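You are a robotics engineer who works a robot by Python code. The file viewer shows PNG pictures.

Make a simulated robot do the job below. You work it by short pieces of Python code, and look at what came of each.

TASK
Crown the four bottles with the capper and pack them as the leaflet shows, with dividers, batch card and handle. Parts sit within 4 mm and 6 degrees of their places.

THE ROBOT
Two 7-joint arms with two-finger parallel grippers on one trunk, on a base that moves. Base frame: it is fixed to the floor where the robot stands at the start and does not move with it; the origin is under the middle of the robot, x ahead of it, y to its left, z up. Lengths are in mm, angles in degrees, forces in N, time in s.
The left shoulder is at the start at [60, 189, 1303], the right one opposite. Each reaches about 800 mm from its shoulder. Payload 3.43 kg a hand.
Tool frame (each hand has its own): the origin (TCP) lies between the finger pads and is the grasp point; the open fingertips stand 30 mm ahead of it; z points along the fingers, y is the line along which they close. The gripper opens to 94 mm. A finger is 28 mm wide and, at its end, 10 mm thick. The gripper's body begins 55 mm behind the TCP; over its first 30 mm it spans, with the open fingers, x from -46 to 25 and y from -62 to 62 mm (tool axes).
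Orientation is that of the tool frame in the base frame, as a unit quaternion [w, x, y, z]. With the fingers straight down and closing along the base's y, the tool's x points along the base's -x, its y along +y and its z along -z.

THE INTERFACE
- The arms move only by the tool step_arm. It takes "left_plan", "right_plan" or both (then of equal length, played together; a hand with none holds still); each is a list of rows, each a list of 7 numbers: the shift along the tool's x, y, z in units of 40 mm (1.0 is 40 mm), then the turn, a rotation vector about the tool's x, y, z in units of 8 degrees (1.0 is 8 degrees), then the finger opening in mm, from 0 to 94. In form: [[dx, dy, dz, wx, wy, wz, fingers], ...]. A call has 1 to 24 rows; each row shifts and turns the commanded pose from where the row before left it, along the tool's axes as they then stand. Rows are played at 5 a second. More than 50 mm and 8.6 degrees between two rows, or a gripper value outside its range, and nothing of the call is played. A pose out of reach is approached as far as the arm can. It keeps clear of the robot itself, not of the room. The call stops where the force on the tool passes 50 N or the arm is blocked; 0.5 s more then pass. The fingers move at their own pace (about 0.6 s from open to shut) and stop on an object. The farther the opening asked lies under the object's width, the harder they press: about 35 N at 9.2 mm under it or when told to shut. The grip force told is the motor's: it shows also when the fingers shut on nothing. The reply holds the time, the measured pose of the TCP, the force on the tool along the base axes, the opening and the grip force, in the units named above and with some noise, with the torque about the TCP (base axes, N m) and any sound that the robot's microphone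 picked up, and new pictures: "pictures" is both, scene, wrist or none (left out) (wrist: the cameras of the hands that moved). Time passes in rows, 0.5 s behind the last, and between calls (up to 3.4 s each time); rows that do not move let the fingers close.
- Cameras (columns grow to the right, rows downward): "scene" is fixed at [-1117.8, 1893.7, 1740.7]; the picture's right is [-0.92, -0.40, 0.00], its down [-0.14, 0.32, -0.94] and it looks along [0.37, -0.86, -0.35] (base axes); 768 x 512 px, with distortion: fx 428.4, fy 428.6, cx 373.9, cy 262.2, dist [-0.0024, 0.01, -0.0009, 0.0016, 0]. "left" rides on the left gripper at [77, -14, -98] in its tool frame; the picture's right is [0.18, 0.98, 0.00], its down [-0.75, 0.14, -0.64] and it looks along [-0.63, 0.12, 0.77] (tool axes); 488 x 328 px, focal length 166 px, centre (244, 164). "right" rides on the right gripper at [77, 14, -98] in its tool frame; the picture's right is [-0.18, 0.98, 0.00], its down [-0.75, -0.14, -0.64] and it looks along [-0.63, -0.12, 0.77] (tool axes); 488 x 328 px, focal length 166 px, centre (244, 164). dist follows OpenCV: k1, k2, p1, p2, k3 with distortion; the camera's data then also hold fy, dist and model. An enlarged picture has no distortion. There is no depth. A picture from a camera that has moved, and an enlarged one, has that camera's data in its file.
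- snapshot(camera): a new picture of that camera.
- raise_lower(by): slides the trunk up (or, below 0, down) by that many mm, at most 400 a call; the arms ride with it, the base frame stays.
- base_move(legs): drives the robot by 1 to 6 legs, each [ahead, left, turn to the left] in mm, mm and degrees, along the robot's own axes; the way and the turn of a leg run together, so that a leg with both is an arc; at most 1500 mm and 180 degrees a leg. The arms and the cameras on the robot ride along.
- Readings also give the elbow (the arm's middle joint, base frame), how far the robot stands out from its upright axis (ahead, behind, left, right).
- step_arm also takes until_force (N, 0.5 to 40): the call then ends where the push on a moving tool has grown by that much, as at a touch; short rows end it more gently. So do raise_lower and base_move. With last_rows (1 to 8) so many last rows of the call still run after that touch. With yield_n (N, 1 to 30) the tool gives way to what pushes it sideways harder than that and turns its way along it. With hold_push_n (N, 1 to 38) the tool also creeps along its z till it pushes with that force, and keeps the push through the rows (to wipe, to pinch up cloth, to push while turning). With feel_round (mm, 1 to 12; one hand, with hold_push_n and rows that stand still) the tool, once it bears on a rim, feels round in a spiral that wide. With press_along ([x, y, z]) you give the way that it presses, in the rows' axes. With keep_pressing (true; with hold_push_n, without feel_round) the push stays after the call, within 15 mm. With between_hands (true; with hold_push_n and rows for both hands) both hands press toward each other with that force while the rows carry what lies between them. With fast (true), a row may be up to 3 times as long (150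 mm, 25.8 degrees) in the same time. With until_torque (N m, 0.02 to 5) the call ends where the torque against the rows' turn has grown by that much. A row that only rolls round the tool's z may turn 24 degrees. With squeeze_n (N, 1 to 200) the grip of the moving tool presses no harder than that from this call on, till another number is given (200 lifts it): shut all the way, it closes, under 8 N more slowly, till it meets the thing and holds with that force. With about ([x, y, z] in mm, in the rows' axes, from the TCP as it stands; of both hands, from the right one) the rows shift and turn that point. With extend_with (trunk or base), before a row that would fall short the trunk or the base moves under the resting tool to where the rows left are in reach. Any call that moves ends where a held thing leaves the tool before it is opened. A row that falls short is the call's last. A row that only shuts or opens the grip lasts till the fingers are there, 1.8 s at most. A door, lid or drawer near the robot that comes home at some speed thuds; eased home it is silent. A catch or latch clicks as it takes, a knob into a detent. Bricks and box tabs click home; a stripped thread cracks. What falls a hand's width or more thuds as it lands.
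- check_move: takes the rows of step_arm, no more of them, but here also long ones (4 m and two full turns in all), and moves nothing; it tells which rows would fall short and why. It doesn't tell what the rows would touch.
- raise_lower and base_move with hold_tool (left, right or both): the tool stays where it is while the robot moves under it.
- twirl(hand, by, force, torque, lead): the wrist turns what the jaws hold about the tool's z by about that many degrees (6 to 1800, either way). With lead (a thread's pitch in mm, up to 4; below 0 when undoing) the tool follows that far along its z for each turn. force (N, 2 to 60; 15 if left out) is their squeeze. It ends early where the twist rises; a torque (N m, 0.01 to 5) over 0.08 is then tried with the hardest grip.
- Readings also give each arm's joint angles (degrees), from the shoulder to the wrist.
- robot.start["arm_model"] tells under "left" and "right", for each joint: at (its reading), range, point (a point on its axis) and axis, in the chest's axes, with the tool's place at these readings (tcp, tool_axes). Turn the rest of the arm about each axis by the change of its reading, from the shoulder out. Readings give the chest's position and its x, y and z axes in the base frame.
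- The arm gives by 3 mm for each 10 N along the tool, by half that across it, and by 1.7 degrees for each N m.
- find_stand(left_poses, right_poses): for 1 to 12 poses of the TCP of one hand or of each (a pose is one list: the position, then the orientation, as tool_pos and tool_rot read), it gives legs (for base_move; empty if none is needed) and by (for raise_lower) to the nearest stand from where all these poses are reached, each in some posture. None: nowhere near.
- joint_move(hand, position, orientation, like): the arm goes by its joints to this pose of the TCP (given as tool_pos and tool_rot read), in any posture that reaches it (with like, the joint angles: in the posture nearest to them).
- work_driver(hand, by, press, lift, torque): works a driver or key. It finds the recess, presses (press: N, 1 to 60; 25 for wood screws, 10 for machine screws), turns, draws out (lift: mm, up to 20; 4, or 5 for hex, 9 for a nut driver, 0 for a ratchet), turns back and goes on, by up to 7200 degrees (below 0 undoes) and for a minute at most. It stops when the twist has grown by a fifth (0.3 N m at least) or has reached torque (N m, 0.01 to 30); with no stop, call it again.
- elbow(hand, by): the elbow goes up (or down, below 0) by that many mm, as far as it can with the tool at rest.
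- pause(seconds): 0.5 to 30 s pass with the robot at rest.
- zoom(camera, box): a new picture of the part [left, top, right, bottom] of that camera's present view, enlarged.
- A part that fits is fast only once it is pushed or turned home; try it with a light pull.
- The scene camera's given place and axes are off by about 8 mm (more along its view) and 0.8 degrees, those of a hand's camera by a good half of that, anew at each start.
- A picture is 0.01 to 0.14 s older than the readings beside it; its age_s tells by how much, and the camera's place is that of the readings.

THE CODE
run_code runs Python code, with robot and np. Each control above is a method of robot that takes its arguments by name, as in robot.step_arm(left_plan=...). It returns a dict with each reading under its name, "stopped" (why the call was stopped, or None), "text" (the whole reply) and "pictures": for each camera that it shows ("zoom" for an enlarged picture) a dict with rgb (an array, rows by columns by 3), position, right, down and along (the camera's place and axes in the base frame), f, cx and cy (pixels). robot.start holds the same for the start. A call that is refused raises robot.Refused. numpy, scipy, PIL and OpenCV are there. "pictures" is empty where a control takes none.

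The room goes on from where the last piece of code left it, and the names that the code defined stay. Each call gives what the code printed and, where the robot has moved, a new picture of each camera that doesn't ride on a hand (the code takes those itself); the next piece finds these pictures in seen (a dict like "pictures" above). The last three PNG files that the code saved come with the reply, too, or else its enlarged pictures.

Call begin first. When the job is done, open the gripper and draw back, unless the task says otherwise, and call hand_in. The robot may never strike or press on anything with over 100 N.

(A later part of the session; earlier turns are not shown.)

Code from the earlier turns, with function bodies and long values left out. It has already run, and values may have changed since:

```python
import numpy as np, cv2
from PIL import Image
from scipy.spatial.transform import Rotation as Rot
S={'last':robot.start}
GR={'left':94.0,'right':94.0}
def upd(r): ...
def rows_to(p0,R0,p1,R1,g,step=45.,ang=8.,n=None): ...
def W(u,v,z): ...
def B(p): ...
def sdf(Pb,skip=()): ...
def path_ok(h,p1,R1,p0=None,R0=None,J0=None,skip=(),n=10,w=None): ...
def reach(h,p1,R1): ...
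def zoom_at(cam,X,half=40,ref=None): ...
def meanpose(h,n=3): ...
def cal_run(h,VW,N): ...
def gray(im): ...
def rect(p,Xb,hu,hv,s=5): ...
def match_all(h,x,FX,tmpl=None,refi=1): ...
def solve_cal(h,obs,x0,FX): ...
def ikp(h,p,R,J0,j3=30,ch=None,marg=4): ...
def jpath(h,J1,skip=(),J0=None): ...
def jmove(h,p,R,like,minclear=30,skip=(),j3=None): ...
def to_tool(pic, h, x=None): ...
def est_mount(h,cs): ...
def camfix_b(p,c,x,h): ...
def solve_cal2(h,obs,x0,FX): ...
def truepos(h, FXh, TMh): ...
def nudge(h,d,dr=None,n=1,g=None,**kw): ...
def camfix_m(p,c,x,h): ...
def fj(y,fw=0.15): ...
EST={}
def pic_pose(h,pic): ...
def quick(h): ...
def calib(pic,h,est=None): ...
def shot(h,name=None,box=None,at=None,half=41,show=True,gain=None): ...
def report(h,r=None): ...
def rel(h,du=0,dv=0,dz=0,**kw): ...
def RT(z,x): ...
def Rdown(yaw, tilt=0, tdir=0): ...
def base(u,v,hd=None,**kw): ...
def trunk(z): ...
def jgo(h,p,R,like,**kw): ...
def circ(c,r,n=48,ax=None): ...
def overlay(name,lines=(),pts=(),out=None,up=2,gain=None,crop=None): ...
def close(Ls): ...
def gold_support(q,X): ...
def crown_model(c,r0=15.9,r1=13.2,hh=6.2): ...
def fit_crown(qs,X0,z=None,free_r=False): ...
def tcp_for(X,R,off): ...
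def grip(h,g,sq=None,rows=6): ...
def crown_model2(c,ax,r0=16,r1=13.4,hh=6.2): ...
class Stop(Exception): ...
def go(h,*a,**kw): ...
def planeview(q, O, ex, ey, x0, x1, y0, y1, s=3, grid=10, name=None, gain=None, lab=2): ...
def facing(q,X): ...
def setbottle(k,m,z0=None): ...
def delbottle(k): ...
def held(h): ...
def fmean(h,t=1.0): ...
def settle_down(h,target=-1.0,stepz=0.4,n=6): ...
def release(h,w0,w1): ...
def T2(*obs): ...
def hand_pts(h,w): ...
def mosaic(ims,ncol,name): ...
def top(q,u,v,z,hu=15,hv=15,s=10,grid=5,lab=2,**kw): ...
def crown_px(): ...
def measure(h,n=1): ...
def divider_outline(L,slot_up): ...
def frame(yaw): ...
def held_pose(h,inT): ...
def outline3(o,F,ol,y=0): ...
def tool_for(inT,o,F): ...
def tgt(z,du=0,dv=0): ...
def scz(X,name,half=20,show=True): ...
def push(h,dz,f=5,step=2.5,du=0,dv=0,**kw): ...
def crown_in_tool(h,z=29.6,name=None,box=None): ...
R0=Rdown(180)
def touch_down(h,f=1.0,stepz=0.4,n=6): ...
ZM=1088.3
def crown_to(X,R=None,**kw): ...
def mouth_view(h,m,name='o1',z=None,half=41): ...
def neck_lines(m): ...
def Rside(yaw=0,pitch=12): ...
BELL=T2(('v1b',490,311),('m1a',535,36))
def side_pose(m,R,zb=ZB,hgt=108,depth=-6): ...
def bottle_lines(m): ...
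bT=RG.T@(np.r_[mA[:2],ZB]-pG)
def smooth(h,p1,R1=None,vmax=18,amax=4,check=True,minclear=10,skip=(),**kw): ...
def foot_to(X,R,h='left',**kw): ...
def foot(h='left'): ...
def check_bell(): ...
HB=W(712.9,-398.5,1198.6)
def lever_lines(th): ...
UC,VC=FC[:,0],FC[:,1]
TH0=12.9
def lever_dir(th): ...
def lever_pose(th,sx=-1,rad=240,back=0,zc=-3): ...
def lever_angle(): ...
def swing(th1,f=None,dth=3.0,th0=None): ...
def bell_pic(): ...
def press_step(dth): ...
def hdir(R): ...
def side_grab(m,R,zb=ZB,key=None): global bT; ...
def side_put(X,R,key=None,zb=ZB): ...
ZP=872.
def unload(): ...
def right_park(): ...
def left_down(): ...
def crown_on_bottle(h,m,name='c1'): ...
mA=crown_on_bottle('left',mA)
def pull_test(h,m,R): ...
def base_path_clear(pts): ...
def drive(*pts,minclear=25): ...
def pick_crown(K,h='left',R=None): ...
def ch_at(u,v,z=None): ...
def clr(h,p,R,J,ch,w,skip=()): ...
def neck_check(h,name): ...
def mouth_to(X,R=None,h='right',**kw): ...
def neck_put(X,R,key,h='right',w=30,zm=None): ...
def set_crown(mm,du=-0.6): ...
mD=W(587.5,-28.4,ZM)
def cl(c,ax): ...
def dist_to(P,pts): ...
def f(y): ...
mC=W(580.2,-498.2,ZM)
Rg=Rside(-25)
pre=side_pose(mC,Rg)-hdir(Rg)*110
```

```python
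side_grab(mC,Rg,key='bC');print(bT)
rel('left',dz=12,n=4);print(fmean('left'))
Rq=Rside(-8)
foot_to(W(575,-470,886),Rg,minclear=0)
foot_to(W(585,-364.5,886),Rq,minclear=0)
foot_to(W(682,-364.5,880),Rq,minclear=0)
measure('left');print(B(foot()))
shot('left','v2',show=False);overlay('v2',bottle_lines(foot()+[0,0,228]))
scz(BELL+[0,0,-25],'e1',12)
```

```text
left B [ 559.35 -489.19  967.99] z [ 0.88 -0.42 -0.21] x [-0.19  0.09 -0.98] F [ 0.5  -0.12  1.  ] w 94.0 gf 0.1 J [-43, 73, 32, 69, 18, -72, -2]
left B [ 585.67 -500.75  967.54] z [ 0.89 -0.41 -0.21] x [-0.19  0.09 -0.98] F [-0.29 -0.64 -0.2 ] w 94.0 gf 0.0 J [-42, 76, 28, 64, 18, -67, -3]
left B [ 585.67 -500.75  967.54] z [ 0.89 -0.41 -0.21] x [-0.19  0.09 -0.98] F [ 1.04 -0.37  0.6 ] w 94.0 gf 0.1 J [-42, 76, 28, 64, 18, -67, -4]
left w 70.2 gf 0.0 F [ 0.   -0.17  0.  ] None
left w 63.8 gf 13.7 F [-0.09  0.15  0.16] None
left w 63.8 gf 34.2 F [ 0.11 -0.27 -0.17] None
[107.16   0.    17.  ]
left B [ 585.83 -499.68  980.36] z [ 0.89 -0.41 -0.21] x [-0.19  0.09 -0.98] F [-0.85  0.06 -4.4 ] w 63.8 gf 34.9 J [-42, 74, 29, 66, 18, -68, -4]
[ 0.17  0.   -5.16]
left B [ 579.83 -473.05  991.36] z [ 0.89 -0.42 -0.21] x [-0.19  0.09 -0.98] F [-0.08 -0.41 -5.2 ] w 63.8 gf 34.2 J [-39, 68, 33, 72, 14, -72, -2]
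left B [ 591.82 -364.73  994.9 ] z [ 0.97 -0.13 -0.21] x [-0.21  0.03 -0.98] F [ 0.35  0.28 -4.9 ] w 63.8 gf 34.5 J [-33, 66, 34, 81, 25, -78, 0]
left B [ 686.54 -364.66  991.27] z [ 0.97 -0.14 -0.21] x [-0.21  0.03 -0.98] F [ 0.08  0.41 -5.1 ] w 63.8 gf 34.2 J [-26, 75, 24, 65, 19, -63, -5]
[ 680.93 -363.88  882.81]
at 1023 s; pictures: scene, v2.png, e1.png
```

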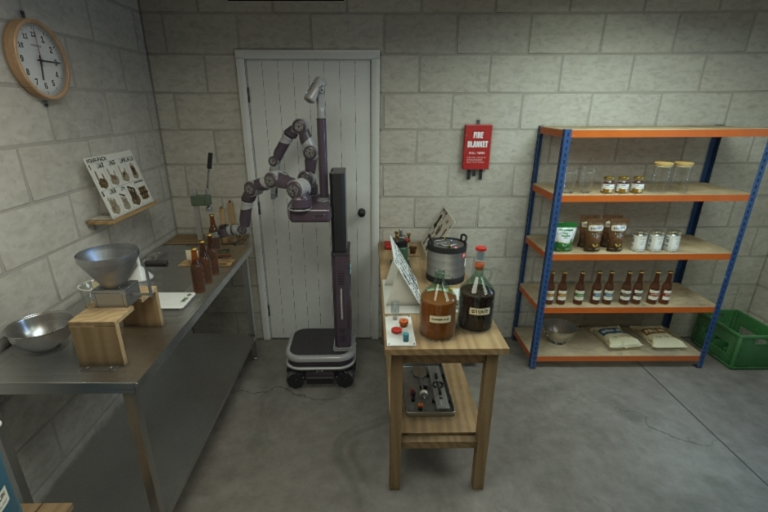

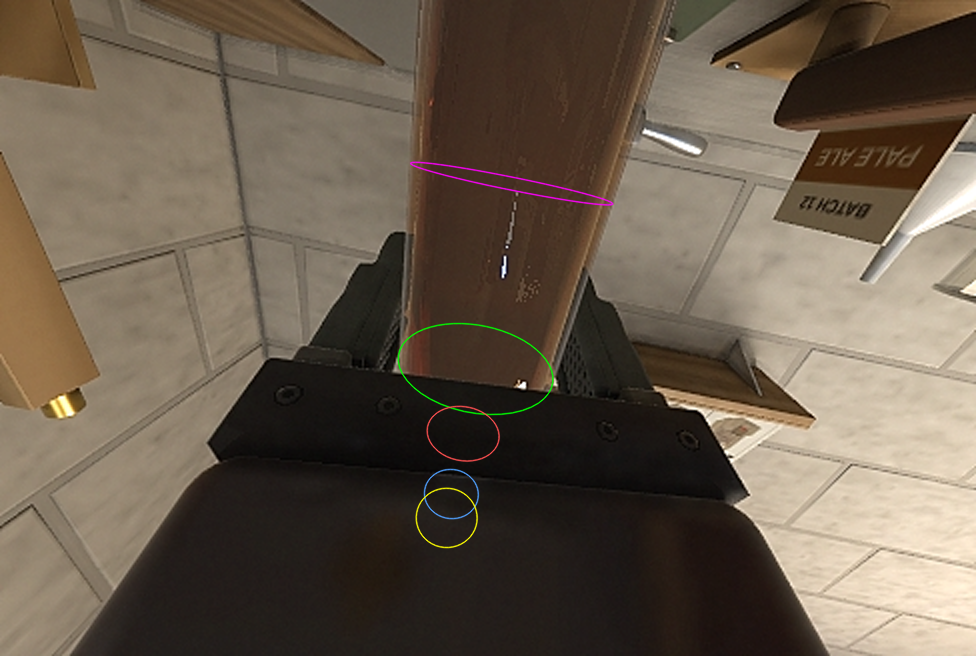

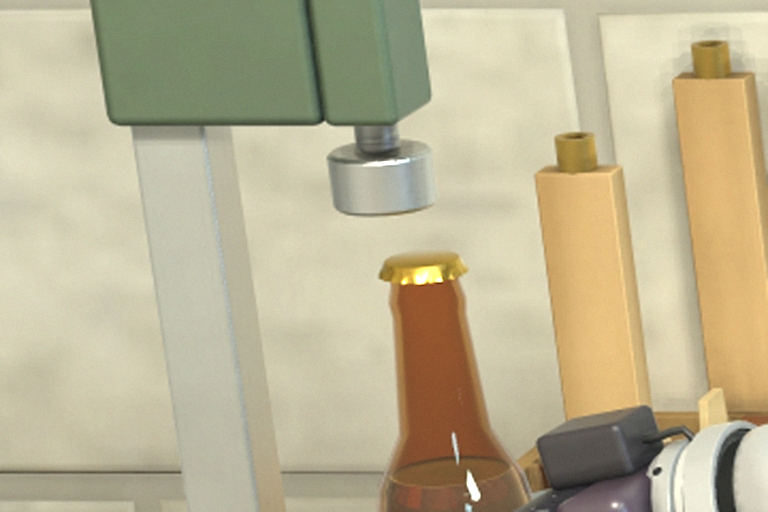

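```python
push('left',-14,3,1.5);print(B(foot()))
rel('left',dz=2.5,n=2);print(fmean('left'))
push('left',0,2.5,1.2,du=17,dv=-0.3);measure('left');print(B(foot()),fmean('left',1))
```

```text
moved [  1.02   0.34 -11.85] now [ 687.56 -364.32  979.31] F [ 0.01 -0.03 -3.65] T [ 0.02 -0.03 -0.05] | stopped in row 10 (left hand): the force on the tool changed []
[ 682.12 -363.63  870.95]
left B [ 687.56 -364.32  981.81] z [ 0.97 -0.14 -0.21] x [-0.2   0.03 -0.98] F [ 0.15 -0.4  -5.6 ] w 63.8 gf 34.6 J [-26, 77, 23, 64, 19, -63, -5]
[-0.27  0.03 -5.09]
moved [10.63 -1.04 -1.81] now [ 698.19 -365.36  980.  ] F [-0.49  0.83 -5.3 ] T [ 0.08  0.08 -0.02] | stopped in row 13 (left hand): the force on the tool changed []
[ 692.35 -364.58  871.65] [-1.01  0.74 -5.44]
at 1033 s; pictures: scene
```

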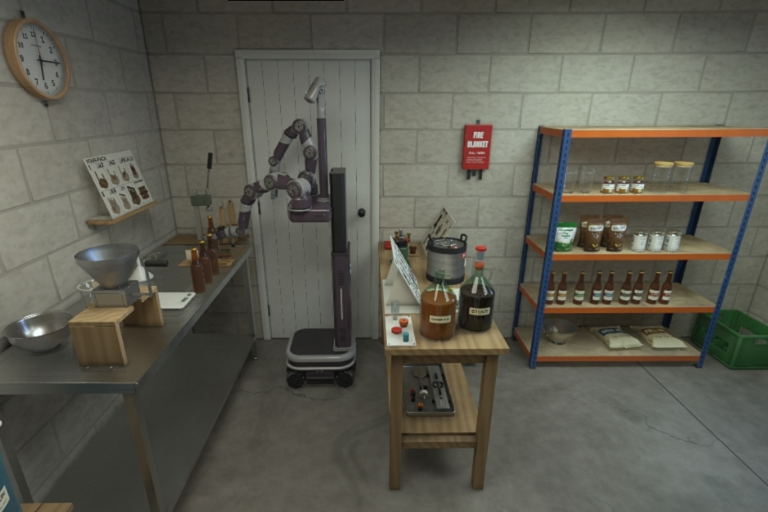

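```python
rel('left',du=0.7,dv=0.7,n=2);print(fmean('left',1))
push('left',-6,3,1.0);settle_down('left',-1.5,0.5);print(B(foot()))
release('left',64,94)
def after_load():
    go('left',EST['left'][0]-hdir(Rq)*110+[0,0,4],Rq,step=15,minclear=0)
    setbottle('bCap',W(692.4,-364.4,ZP+228))
    go('left',W(500,-345,1045),Rq)
    check_bell()
after_load()
```

```text
left B [ 698.94 -364.69  979.99] z [ 0.97 -0.14 -0.21] x [-0.21  0.03 -0.98] F [-1.3   0.04 -5.  ] w 63.8 gf 34.4 J [-25, 79, 22, 61, 19, -61, -6]
[-0.53  0.18 -4.88]
moved [ 0.2  -0.44 -0.4 ] now [ 699.15 -365.13  979.58] F [-0.13  0.03 -3.38] T [ 0.05 -0.08  0.  ] | stopped in row 5 (left hand): the force on the tool changed  []
bears [ 0.02 -0.71 -1.25]
[ 693.65 -364.25  869.22]
released w 94.1 [ 0.59 -0.16 -0.9 ] None []
left B [ 589.71 -350.15  981.33] z [ 0.97 -0.14 -0.21] x [-0.2   0.03 -0.98] F [ 0.63  1.14 -0.5 ] w 94.1 gf 0.1 J [-31, 67, 36, 78, 22, -80, 1]
left B [ 501.86 -343.51 1045.6 ] z [ 0.97 -0.13 -0.21] x [-0.21  0.03 -0.98] F [ 0.37 -0.39  0.9 ] w 94.1 gf 0.0 J [-40, 49, 46, 99, 32, -89, 7]
at 1048 s; pictures: scene, o1.png
```

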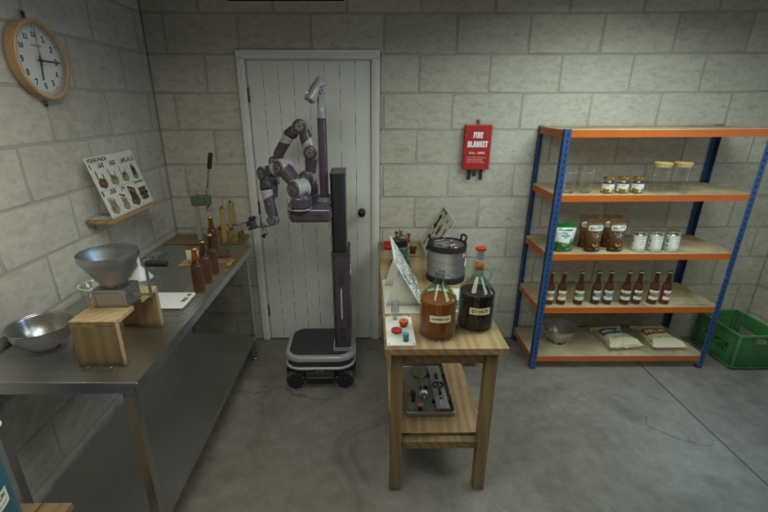

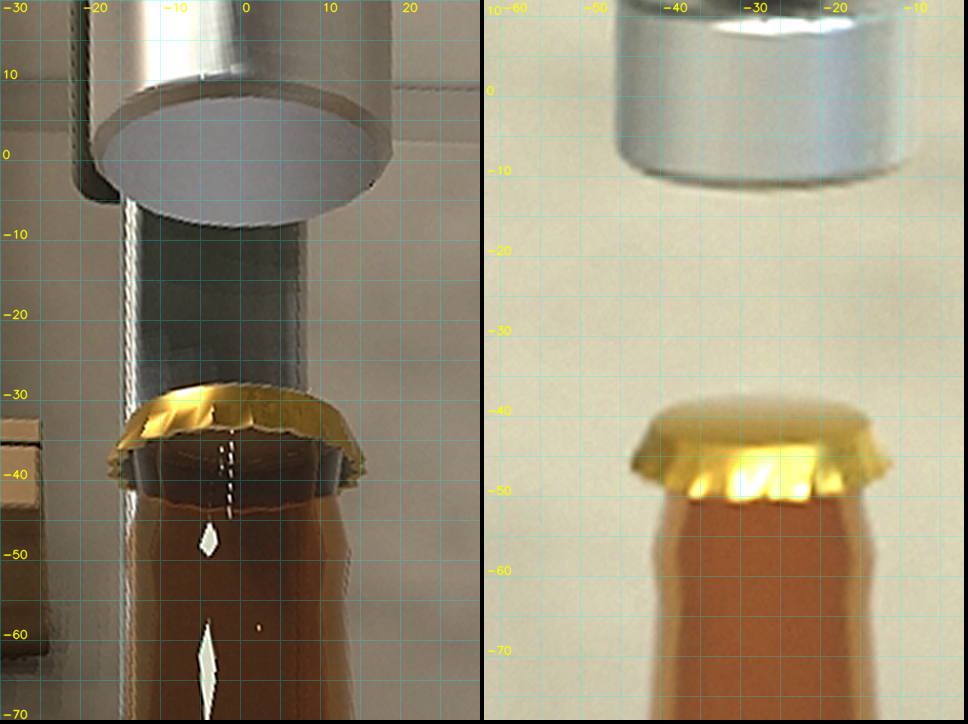

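```python
def left_aside():
    go('left',W(470,-200,1050),Rside(-15));go('left',W(540,-170,1080),Rside(-45))
def lever_approach():
    jgo('right',W(520,-490,1400),lever_pose(TH0)[1],[12,20,20,90,-95,-100,40])
    go('right',*lever_pose(TH0,back=70),g=70)
    measure('right');shot('right','l1',show=False);overlay('l1',lever_lines(TH0))
left_aside()
go('right',W(450,-560,1210),Rdown(180,8,0))
lever_approach()
```

```text
left B [ 469.54 -202.   1050.04] z [ 0.94 -0.25 -0.21] x [-0.2   0.05 -0.98] F [-0.2  -0.68 -0.1 ] w 94.1 gf 0.1 J [3, 46, 56, 107, -18, -106, -9]
left B [ 537.26 -169.32 1079.9 ] z [ 0.69 -0.69 -0.21] x [-0.15  0.15 -0.98] F [ 0.11 -0.49 -0.8 ] w 94.1 gf 0.1 J [25, 46, 39, 96, -70, -78, 0]
right B [ 452.49 -561.48 1208.11] z [ 0.14  0.   -0.99] x [-0.99 -0.   -0.14] F [1.33 0.49 0.7 ] w 59.8 gf 0.1 J [5, 4, 18, 117, 1, 32, -6]
plan [  22.   24.   20.   85. -103. -106.   37.] 0.0 0.0 ((43.9, 'lever2', np.int64(18)), array([ 452., -611., 1208.]), array([ 670., -483., 1400.]))
right at [ 520.28 -489.18 1399.7 ] err [-0.08  0.86 -0.3 ] J [21.8, 27.1, 11.3, 90.2, -103.8, -106.4, 36.5] None
right B [ 520.17 -489.85 1399.46] z [ 0.01  1.   -0.  ] x [ 0.22 -0.01 -0.97] F [ 0.5  -0.12  0.3 ] w 59.8 gf 0.0 J [22, 27, 11, 90, -104, -106, 36]
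right B [ 659.38 -463.5  1432.08] z [ 0.01  1.   -0.  ] x [ 0.22 -0.   -0.98] F [-0.97 -0.44 -0.2 ] w 69.9 gf 0.0 J [14, 58, -4, 47, -93, -103, 66]
at 1059 s; pictures: scene, l1.png
```

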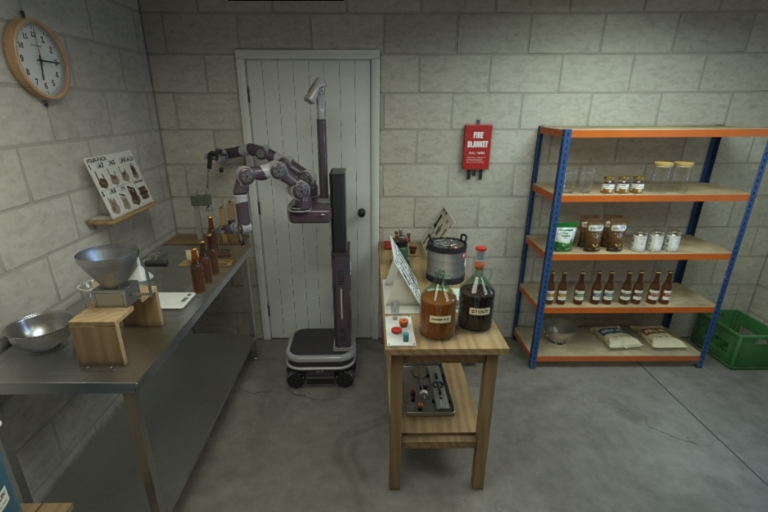

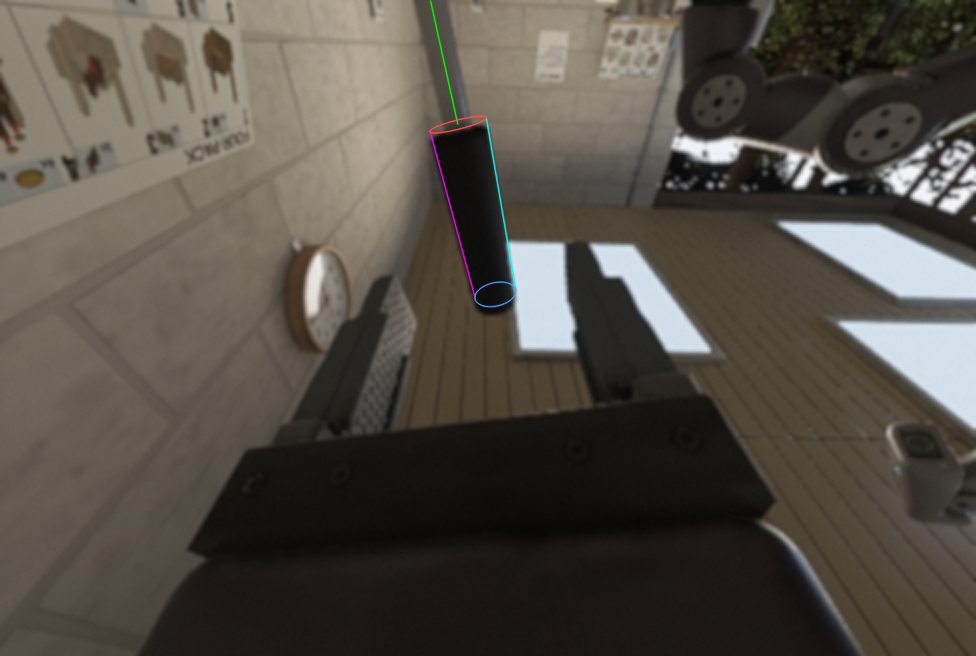

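```python
def lever_take():
    go('right',*lever_pose(TH0,back=40),minclear=-100,check=False,step=15)
    go('right',*lever_pose(TH0),check=False,step=10,until_force=4)
    grip('right',30,200,5)
    swing(30,10);swing(60,12);swing(86,10)
def press_step(dth):
    p0,R0=EST['right'];Rr=Rot.from_rotvec(-VC*np.radians(dth)).as_matrix()
    p1=HB+Rr@(p0-HB);R1=Rr@R0
    r=upd(robot.step_arm(right_plan=rows_to(p0,R0,p1,R1,GR['right'],n=2)+[[0,0,0,0,0,0,GR['right']]]*3));quick('right');a=lever_angle()
    F=np.array(r.get('right_mean force',r['right_force']));d=lever_dir(a[0]);t=np.cross(d,VC);heard=[l for l in r['text'].split('\n') if 'heard' in l]
    print('angle %.1f r %.1f dv %.1f | F tang %.1f rad %.1f side %.1f | w %.1f gf %.1f'%(*a,F@t,F@d,F@VC,r['right_gripper_width'],r['right_grasp_force']),r['stopped'],heard)
    return -F@t,heard,r['stopped']
lever_take()
bell_pic()
```

```text
right B [ 658.69 -434.84 1433.32] z [0.01 1.   0.  ] x [ 0.22 -0.   -0.97] F [-0.01  0.22  0.  ] w 69.9 gf 0.2 J [11, 55, -3, 51, -92, -100, 64]
right B [ 658.1  -394.26 1433.44] z [0.02 1.   0.  ] x [ 0.22  0.   -0.98] F [-0.3  0.8  0.9] w 69.9 gf 0.1 J [7, 52, -1, 54, -91, -96, 62]
right w 30.8 gf 3.0 F [ 0.8  -0.11  0.73] None
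angle 30.2 r 238.4 dv -2.2 | F tang -1.7 rad -0.8 side 0.7 | w 30.8  [] [  8.  35.   9.  76. -94. -96.  29.]
angle 59.5 r 239.9 dv 0.2 | F tang -1.8 rad -0.3 side 0.7 | w 30.9  [] [  9.  24.  25.  96. -97. -95. -25.]
angle 86.3 r 239.7 dv -1.0 | F tang -3.1 rad 1.3 side 0.8 | w 30.8  [] [ 10.  31.  38.  93. -99. -93. -68.]
at 1079 s; pictures: scene, 2150_zoom.png
```

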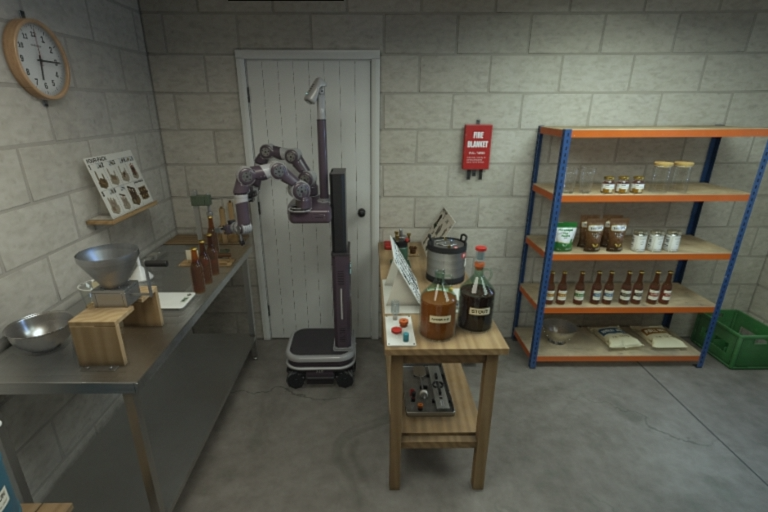

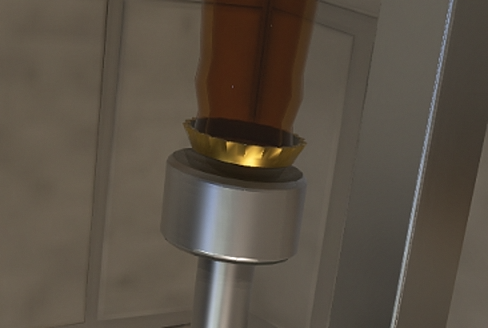

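```python
quick('right');print(lever_angle())
def crimp(sq=20):
    grip('right',30,sq,3)
    swing(100,6,1.5)
    for i in range(22):
        f,heard,stop=press_step(0.5)
        if heard or stop or f>42 or S['last']['right_gripper_width']>45: break
    return f,heard,stop
print(crimp())
Image.fromarray(bell_pic()).save('o1.png')
```

```text
(np.float64(86.27336990834509), np.float64(239.72078721170976), np.float64(-0.9804092600249135))
right w 30.8 gf 3.1 F [-1.3   1.36  2.81] None
angle 93.3 r 239.0 dv -0.7 | F tang -5.4 rad -1.3 side -0.9 | w 30.9 stopped in row 7 (right hand): the force on the tool changed by as muc [] [ 10.  35.  40.  90. -99. -92. -79.]
angle 93.8 r 239.6 dv 0.1 | F tang -7.1 rad -3.1 side -2.3 | w 30.9 gf 4.1 None []
angle 93.9 r 239.7 dv 0.2 | F tang -8.5 rad -2.7 side -2.5 | w 31.0 gf 4.1 None []
angle 94.4 r 239.3 dv -0.6 | F tang -12.4 rad -0.8 side -2.9 | w 31.6 gf 6.3 None []
angle 94.8 r 238.7 dv 0.0 | F tang -16.7 rad -0.9 side -2.7 | w 32.2 gf 8.6 None []
angle 94.9 r 239.6 dv 0.5 | F tang -18.9 rad -4.5 side -2.4 | w 32.5 gf 9.9 None []
angle 95.3 r 239.0 dv 0.4 | F tang -21.9 rad -2.3 side -2.9 | w 33.1 gf 11.1 None []
angle 95.5 r 238.9 dv 0.1 | F tang -24.7 rad -2.2 side -2.5 | w 33.4 gf 12.6 None []
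angle 95.8 r 239.6 dv -0.2 | F tang -27.4 rad -1.2 side -2.5 | w 34.0 gf 13.9 None []
angle 95.9 r 239.5 dv -0.2 | F tang -28.7 rad -3.1 side -1.0 | w 34.0 gf 14.7 None []
angle 93.3 r 239.1 dv 0.1 | F tang -24.6 rad 4.0 side -1.0 | w 34.3 gf 12.1 stopped in row 2 (right hand): the force on the tool passed its limit at 63 N (the readings are from after the stop); the commanded pose is now the measured one ['heard: snap']
(np.float64(24.57575941029215), ['heard: snap'], 'stopped in row 2 (right hand): the force on the tool passed its limit at 63 N (the readings are from after the stop); the commanded pose is now the measured one')
at 1093 s; hardest force stop 63 N; pictures: scene, o1.png
```

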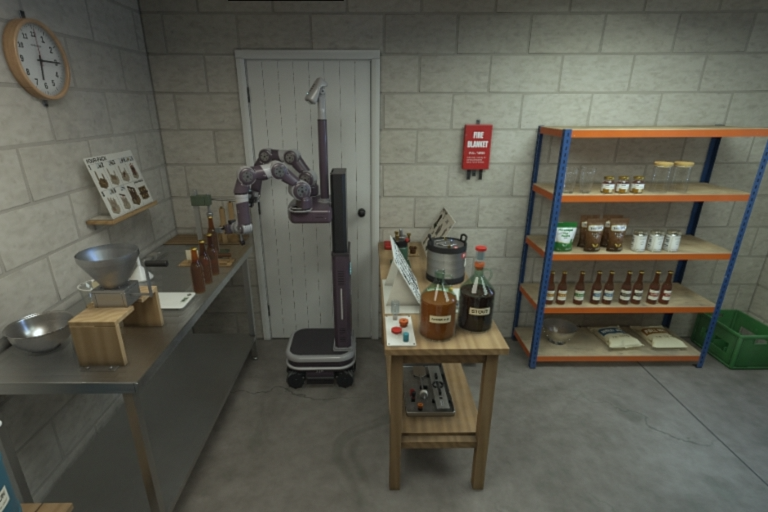

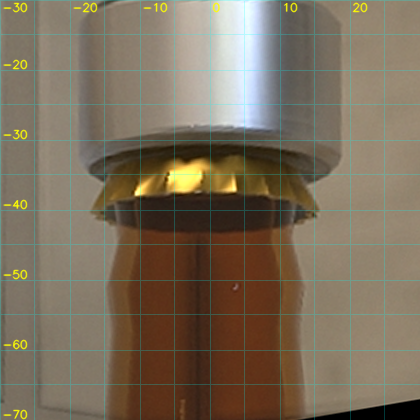

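```python
def lever_back():
    swing(85,None,1.5);swing(45);swing(16);swing(TH0+0.3,4,1.0)
    grip('right',62,200,4)
    go('right',*lever_pose(TH0,back=70),g=70,check=False,step=15)
lever_back()
measure('right');shot('right','l1',show=False);overlay('l1',lever_lines(TH0))
scz(BELL+[0,0,-25],'e1',12)
```

```text
angle 86.7 r 236.5 dv 0.6 | F tang -3.3 rad 0.3 side -1.8 | w 31.1  [] [ 10.  31.  38.  92. -99. -93. -67.]
angle 45.0 r 240.9 dv -1.5 | F tang -1.5 rad 0.1 side 0.6 | w 31.0  [] [  9.  26.  19.  88. -96. -96.   2.]
angle 16.1 r 239.6 dv 0.4 | F tang -0.9 rad -2.0 side -1.6 | w 30.9  [] [  7.  48.   2.  58. -92. -96.  56.]
angle 12.8 r 238.9 dv 0.4 | F tang -0.7 rad -2.4 side -2.1 | w 31.0  [] [  7.  52.   0.  52. -91. -96.  62.]
right w 61.5 gf 0.0 F [ 0.08 -0.42 -0.41] None
right B [ 655.73 -463.75 1435.1 ] z [ 0.01  1.   -0.01] x [ 0.23 -0.01 -0.97] F [-0.36 -0.06  0.  ] w 69.8 gf 0.1 J [14, 56, -2, 47, -93, -103, 66]
at 1107 s; pictures: scene, l1.png, e1.png
```

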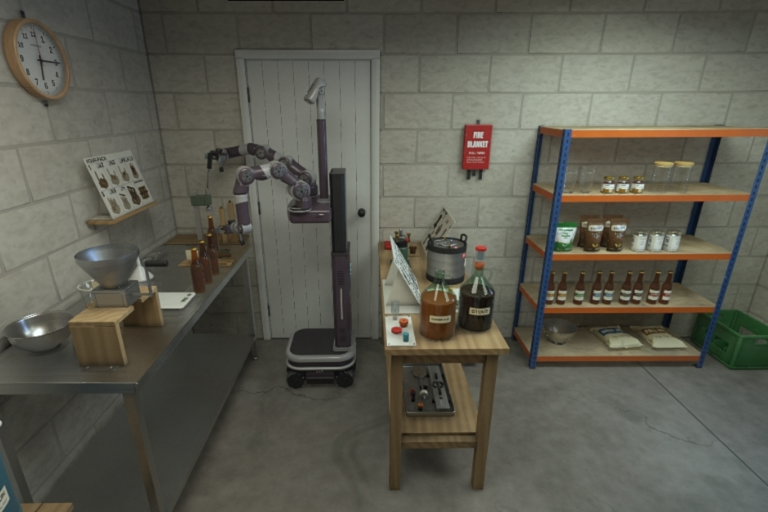

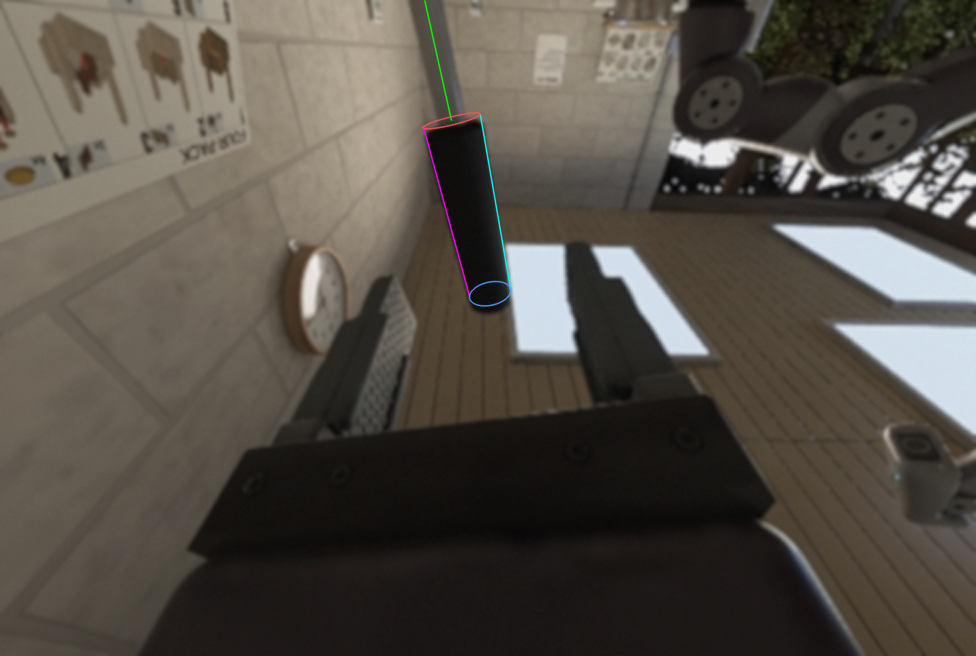

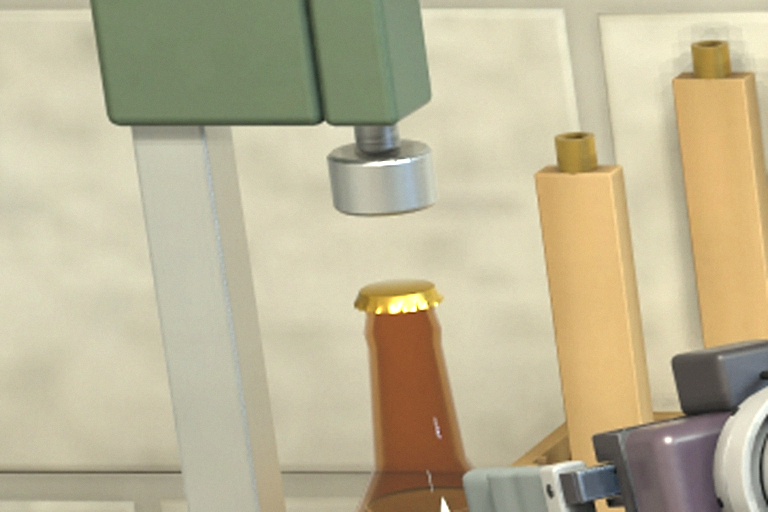

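```python
unload()
foot_to(W(580,-470,900),Rside(-25),minclear=0)
mC=side_put(W(580,-496,0),Rside(-25),'bC')
measure('left');shot('left','v2',show=False);overlay('v2',bottle_lines(mC))
```

```text
left B [ 490.22 -234.02 1029.45] z [ 0.95 -0.25 -0.21] x [-0.2   0.05 -0.98] F [-0.18  0.08  0.4 ] w 94.1 gf 0.0 J [-8, 50, 53, 103, -7, -104, -3]
left B [ 568.91 -345.51  980.96] z [ 0.97 -0.13 -0.21] x [-0.21  0.03 -0.98] F [ 0.53 -1.23 -0.3 ] w 94.1 gf 0.0 J [-32, 64, 40, 81, 24, -83, 2]
left B [ 668.2  -357.27  977.05] z [ 0.97 -0.14 -0.21] x [-0.21  0.03 -0.98] F [-0.04 -0.09  0.6 ] w 94.1 gf 0.0 J [-26, 73, 29, 66, 19, -66, -4]
left B [ 698.41 -367.64  981.34] z [ 0.97 -0.14 -0.21] x [-0.21  0.03 -0.98] F [-0.31  0.03 -0.8 ] w 94.1 gf 0.0 J [-25, 77, 25, 60, 20, -60, -6]
left B [ 697.98 -364.84  979.54] z [ 0.97 -0.14 -0.21] x [-0.21  0.03 -0.98] F [-0.36  0.17 -0.1 ] w 94.1 gf 0.0 J [-25, 77, 25, 60, 19, -60, -6]
left w 70.1 gf 0.1 F [-0.26  0.03  0.11] None
left w 63.9 gf 14.6 F [-0.44 -0.38 -0.24] None
left w 63.5 gf 34.5 F [-0.61 -0.72  0.2 ] None
left B [ 693.73 -365.58  986.85] z [ 0.97 -0.14 -0.2 ] x [-0.2   0.03 -0.98] F [-0.75 -0.2  -5.1 ] w 63.5 gf 34.8 J [-25, 74, 26, 62, 19, -62, -6]
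[-0.11  0.29 -5.08]
left B [ 601.32 -362.88  992.51] z [ 0.97 -0.14 -0.21] x [-0.21  0.02 -0.98] F [-0.59  0.16 -4.5 ] w 63.5 gf 35.1 J [-32, 64, 37, 77, 24, -76, -1]
left B [ 593.1  -365.81 1049.52] z [ 0.97 -0.14 -0.21] x [-0.21  0.02 -0.98] F [ 0.49  0.11 -6.1 ] w 63.5 gf 34.3 J [-33, 51, 39, 87, 25, -76, -1]
left B [ 586.56 -473.79 1008.47] z [ 0.89 -0.41 -0.21] x [-0.19  0.09 -0.98] F [ 0.4   0.15 -5.6 ] w 63.5 gf 34.5 J [-39, 63, 35, 74, 15, -70, -2]
left B [ 583.19 -496.87  972.35] z [ 0.88 -0.42 -0.21] x [-0.19  0.09 -0.98] F [-0.31 -0.19 -5.8 ] w 63.5 gf 34.4 J [-42, 72, 32, 66, 17, -68, -3]
moved [ 0.09  0.03 -4.39] now [ 583.28 -496.84  967.96] F [-0.03 -0.22 -4.12] T [-0.06 -0.07 -0.05] | stopped in row 7 (left hand): the force on the tool changed  []
bears [-0.08 -0.23  0.03]
stands at [ 578.41 -494.25 1088.3 ]
released w 93.7 [-0.13 -0.05 -0.5 ] None []
left B [ 488.44 -450.21  970.66] z [ 0.89 -0.41 -0.21] x [-0.19  0.09 -0.98] F [ 0.61 -0.83 -0.2 ] w 93.7 gf 0.0 J [-48, 63, 45, 80, 22, -85, 3]
at 1142 s; pictures: scene, v2.png
```

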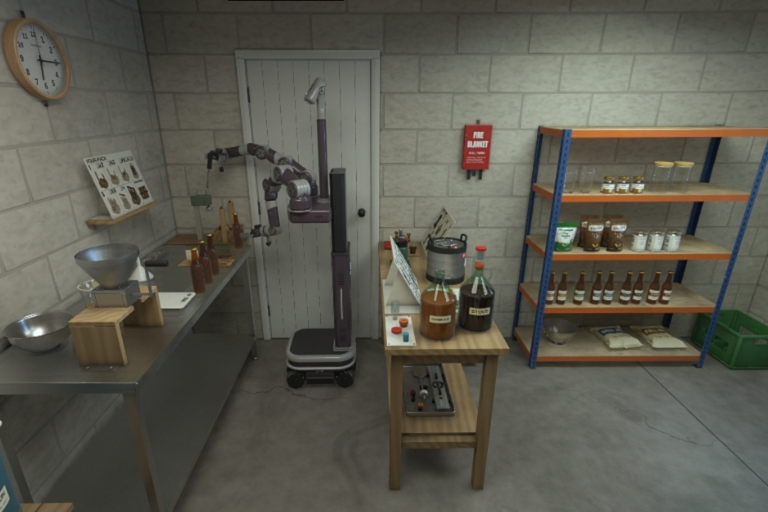

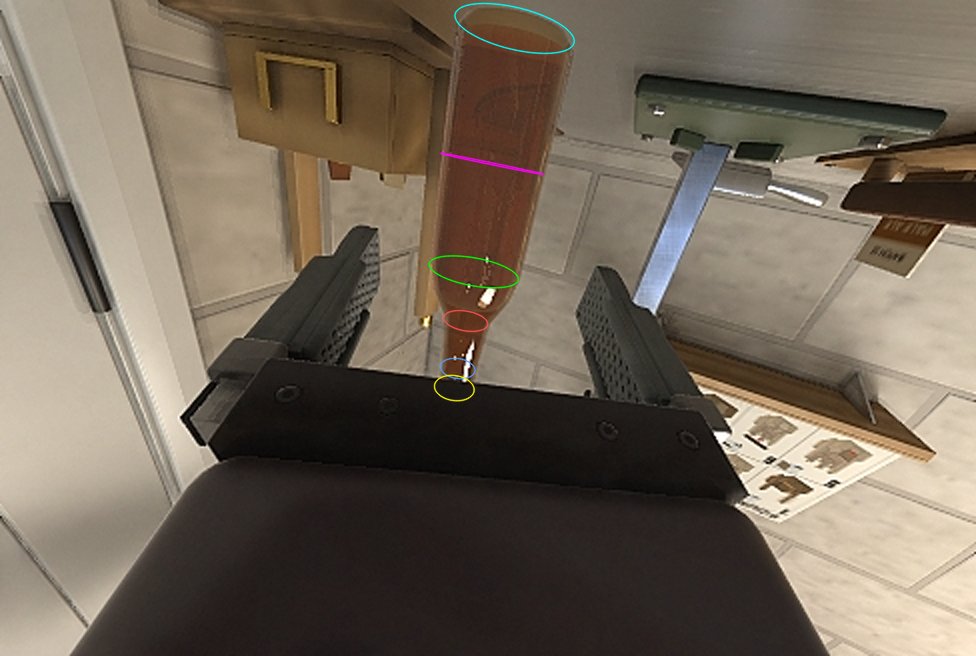

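```python
go('left',W(480,-330,1020),Rside(-10))
go('left',W(480,-120,1010),Rside(5))
Rg=Rside(12);pre=side_pose(mD,Rg)-hdir(Rg)*110
go('left',pre,Rg,g=94)
measure('left');shot('left','v2',show=False);overlay('v2',bottle_lines(mD)+bottle_lines(mA)[:3])
print(path_ok('left',side_pose(mD,Rg),Rg,skip=('bD','bDn')))
```

```text
left B [ 480.42 -331.32 1020.87] z [ 0.96 -0.18 -0.21] x [-0.2   0.04 -0.98] F [ 0.3 -0.8  0. ] w 93.7 gf 0.0 J [-39, 50, 53, 95, 29, -94, 9]
left B [ 477.22 -120.92 1007.65] z [ 0.97  0.09 -0.21] x [-0.21 -0.02 -0.98] F [ 0.29 -0.57  0.4 ] w 93.7 gf 0.0 J [7, 53, 58, 98, -2, -107, -1]
left B [485.31 -49.69 968.44] z [ 0.96  0.2  -0.2 ] x [-0.2  -0.05 -0.98] F [ 0.37 -0.39 -0.6 ] w 93.7 gf 0.1 J [21, 62, 55, 88, -9, -103, -4]
((28.5, 'bA', np.int64(18)), np.float64(0.0), np.float64(0.0), array([ 17.,  65.,  43.,  77.,  -5., -84.,  -0.]))
at 1147 s; pictures: scene, v2.png
```

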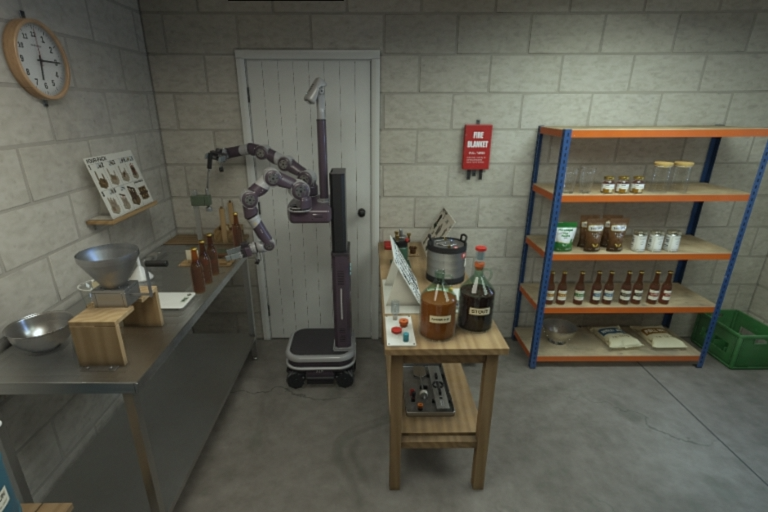

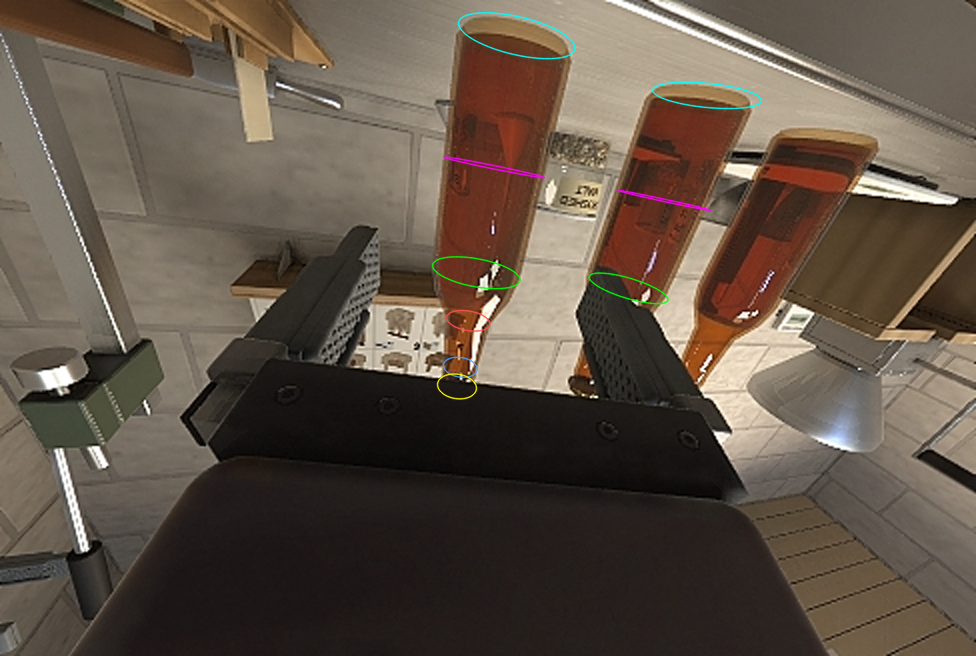

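```python
side_grab(mD,Rg,key='bD');print(bT)
rel('left',dz=12,n=4);print(fmean('left'))
foot_to(W(585,-40,940),Rg,minclear=0)
def load():
    foot_to(W(590,-364,942),Rq,minclear=0)
    foot_to(W(600,-364.5,884),Rq,minclear=0)
    foot_to(W(682,-364.5,880),Rq,minclear=0)
    measure('left');print(B(foot()))
    push('left',-14,3,1.5);print(B(foot()))
    rel('left',dz=2.5,n=2);print(fmean('left'))
    f=B(foot());push('left',0,2.5,1.2,du=17,dv=float(-364.3-f[1])*1.4);measure('left');print(B(foot()),fmean('left',1))
    scz(BELL+[0,0,-25],'e1',12)
load()
```

```text
left B [566.87 -34.36 967.07] z [ 0.96  0.2  -0.21] x [-0.2  -0.05 -0.98] F [-0.11 -0.72 -0.3 ] w 93.7 gf 0.1 J [18, 64, 47, 80, -6, -88, -1]
left B [593.4  -27.15 967.54] z [ 0.96  0.2  -0.21] x [-0.2  -0.04 -0.98] F [0.03 0.31 0.5 ] w 93.7 gf 0.1 J [18, 65, 44, 77, -5, -84, -1]
left B [593.4  -27.15 967.54] z [ 0.96  0.2  -0.21] x [-0.2  -0.04 -0.98] F [-1.17  0.09  0.6 ] w 93.7 gf 0.1 J [18, 65, 44, 77, -6, -83, 0]
left w 69.8 gf 0.1 F [-0.04  0.12 -0.16] None
left w 65.3 gf 14.1 F [-0.09 -0.23  1.09] None
left w 64.7 gf 34.6 F [ 0.1  -0.01  0.44] None
[106.38   0.    16.91]
left B [593.61 -27.25 979.54] z [ 0.96  0.2  -0.21] x [-0.21 -0.04 -0.98] F [ 0.4   0.15 -4.3 ] w 64.7 gf 33.8 J [18, 62, 44, 80, -6, -83, 0]
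[ 0.05 -0.1  -5.02]
left B [ 589.85  -38.68 1050.03] z [ 0.96  0.2  -0.2 ] x [-0.2  -0.05 -0.98] F [-0.94  0.1  -5.4 ] w 64.7 gf 34.3 J [16, 47, 46, 92, -3, -83, 0]
left B [ 594.   -365.47 1046.97] z [ 0.97 -0.13 -0.21] x [-0.21  0.03 -0.98] F [ 0.98 -0.01 -5.4 ] w 64.7 gf 34.4 J [-33, 50, 42, 84, 26, -75, -2]
left B [ 608.16 -364.6   991.69] z [ 0.97 -0.14 -0.21] x [-0.2   0.03 -0.98] F [-0.83  0.6  -4.1 ] w 64.7 gf 34.6 J [-31, 62, 40, 73, 24, -74, -2]
left B [ 687.24 -366.37  986.93] z [ 0.97 -0.14 -0.21] x [-0.2   0.03 -0.98] F [ 1.02  0.3  -5.5 ] w 64.7 gf 34.7 J [-26, 72, 31, 60, 20, -62, -6]
[ 681.89 -365.23  879.64]
moved [-0.48  0.97 -7.24] now [ 686.76 -365.38  979.98] F [-0.18  0.03 -3.96] T [-0.07 -0.02 -0.01] | stopped in row 7 (left hand): the force on the tool changed  []
[ 681.23 -364.21  872.41]
left B [ 686.76 -365.38  982.48] z [ 0.97 -0.14 -0.21] x [-0.21  0.03 -0.98] F [-0.8  -0.07 -6.  ] w 64.7 gf 34.7 J [-26, 73, 31, 59, 20, -62, -6]
[-0.39  0.04 -5.06]
moved [ 9.45  0.89 -2.26] now [ 696.21 -364.49  980.22] F [-1.47 -1.65 -5.07] T [-0.17  0.08  0.01] | stopped in row 12 (left hand): the force on the tool changed []
[ 690.45 -363.77  872.66] [-1.09 -1.79 -5.1 ]
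at 1180 s; pictures: scene, e1.png
```

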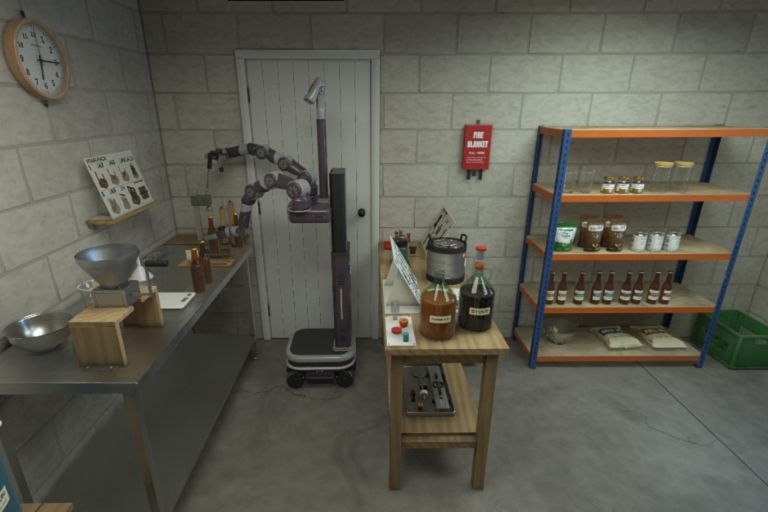

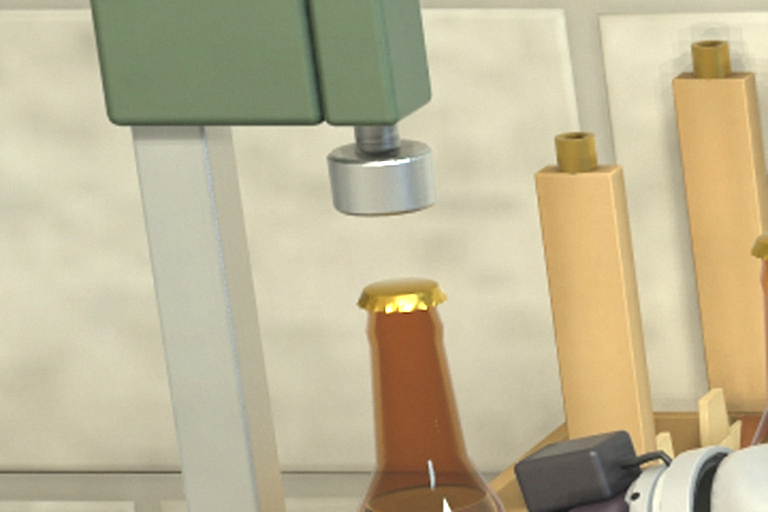

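```python
rel('left',du=1.4,dv=-1.4,n=2);print(fmean('left',1))
push('left',-6,3,1.0);settle_down('left',-1.5,0.5);print(B(foot()))
release('left',64,94)
after_load()
```

```text
left B [ 697.61 -365.89  980.22] z [ 0.97 -0.13 -0.21] x [-0.21  0.03 -0.98] F [-2.   -0.29 -5.2 ] w 64.7 gf 34.2 J [-25, 75, 29, 57, 20, -59, -7]
[-2.37  0.46 -4.95]
moved [ 0.97 -0.1  -0.78] now [ 698.58 -365.99  979.44] F [-1.82 -0.25 -4.5 ] T [-0.03  0.12  0.03] | stopped in row 3 (left hand): the force on the tool changed  []
bears [-2.73  2.01 -0.73]
[ 692.38 -364.87  870.91]
released w 93.8 [-0.87 -0.7  -0.3 ] None []
left B [ 590.94 -349.83  983.11] z [ 0.97 -0.14 -0.2 ] x [-0.2   0.03 -0.98] F [-0.61  0.83  0.4 ] w 93.8 gf 0.0 J [-31, 62, 44, 74, 23, -78, 0]
left B [ 499.84 -347.89 1045.79] z [ 0.97 -0.14 -0.2 ] x [-0.2   0.03 -0.98] F [ 0.28 -0.35 -0.7 ] w 93.8 gf 0.1 J [-41, 44, 54, 94, 33, -88, 6]
at 1193 s; pictures: scene, o1.png
```

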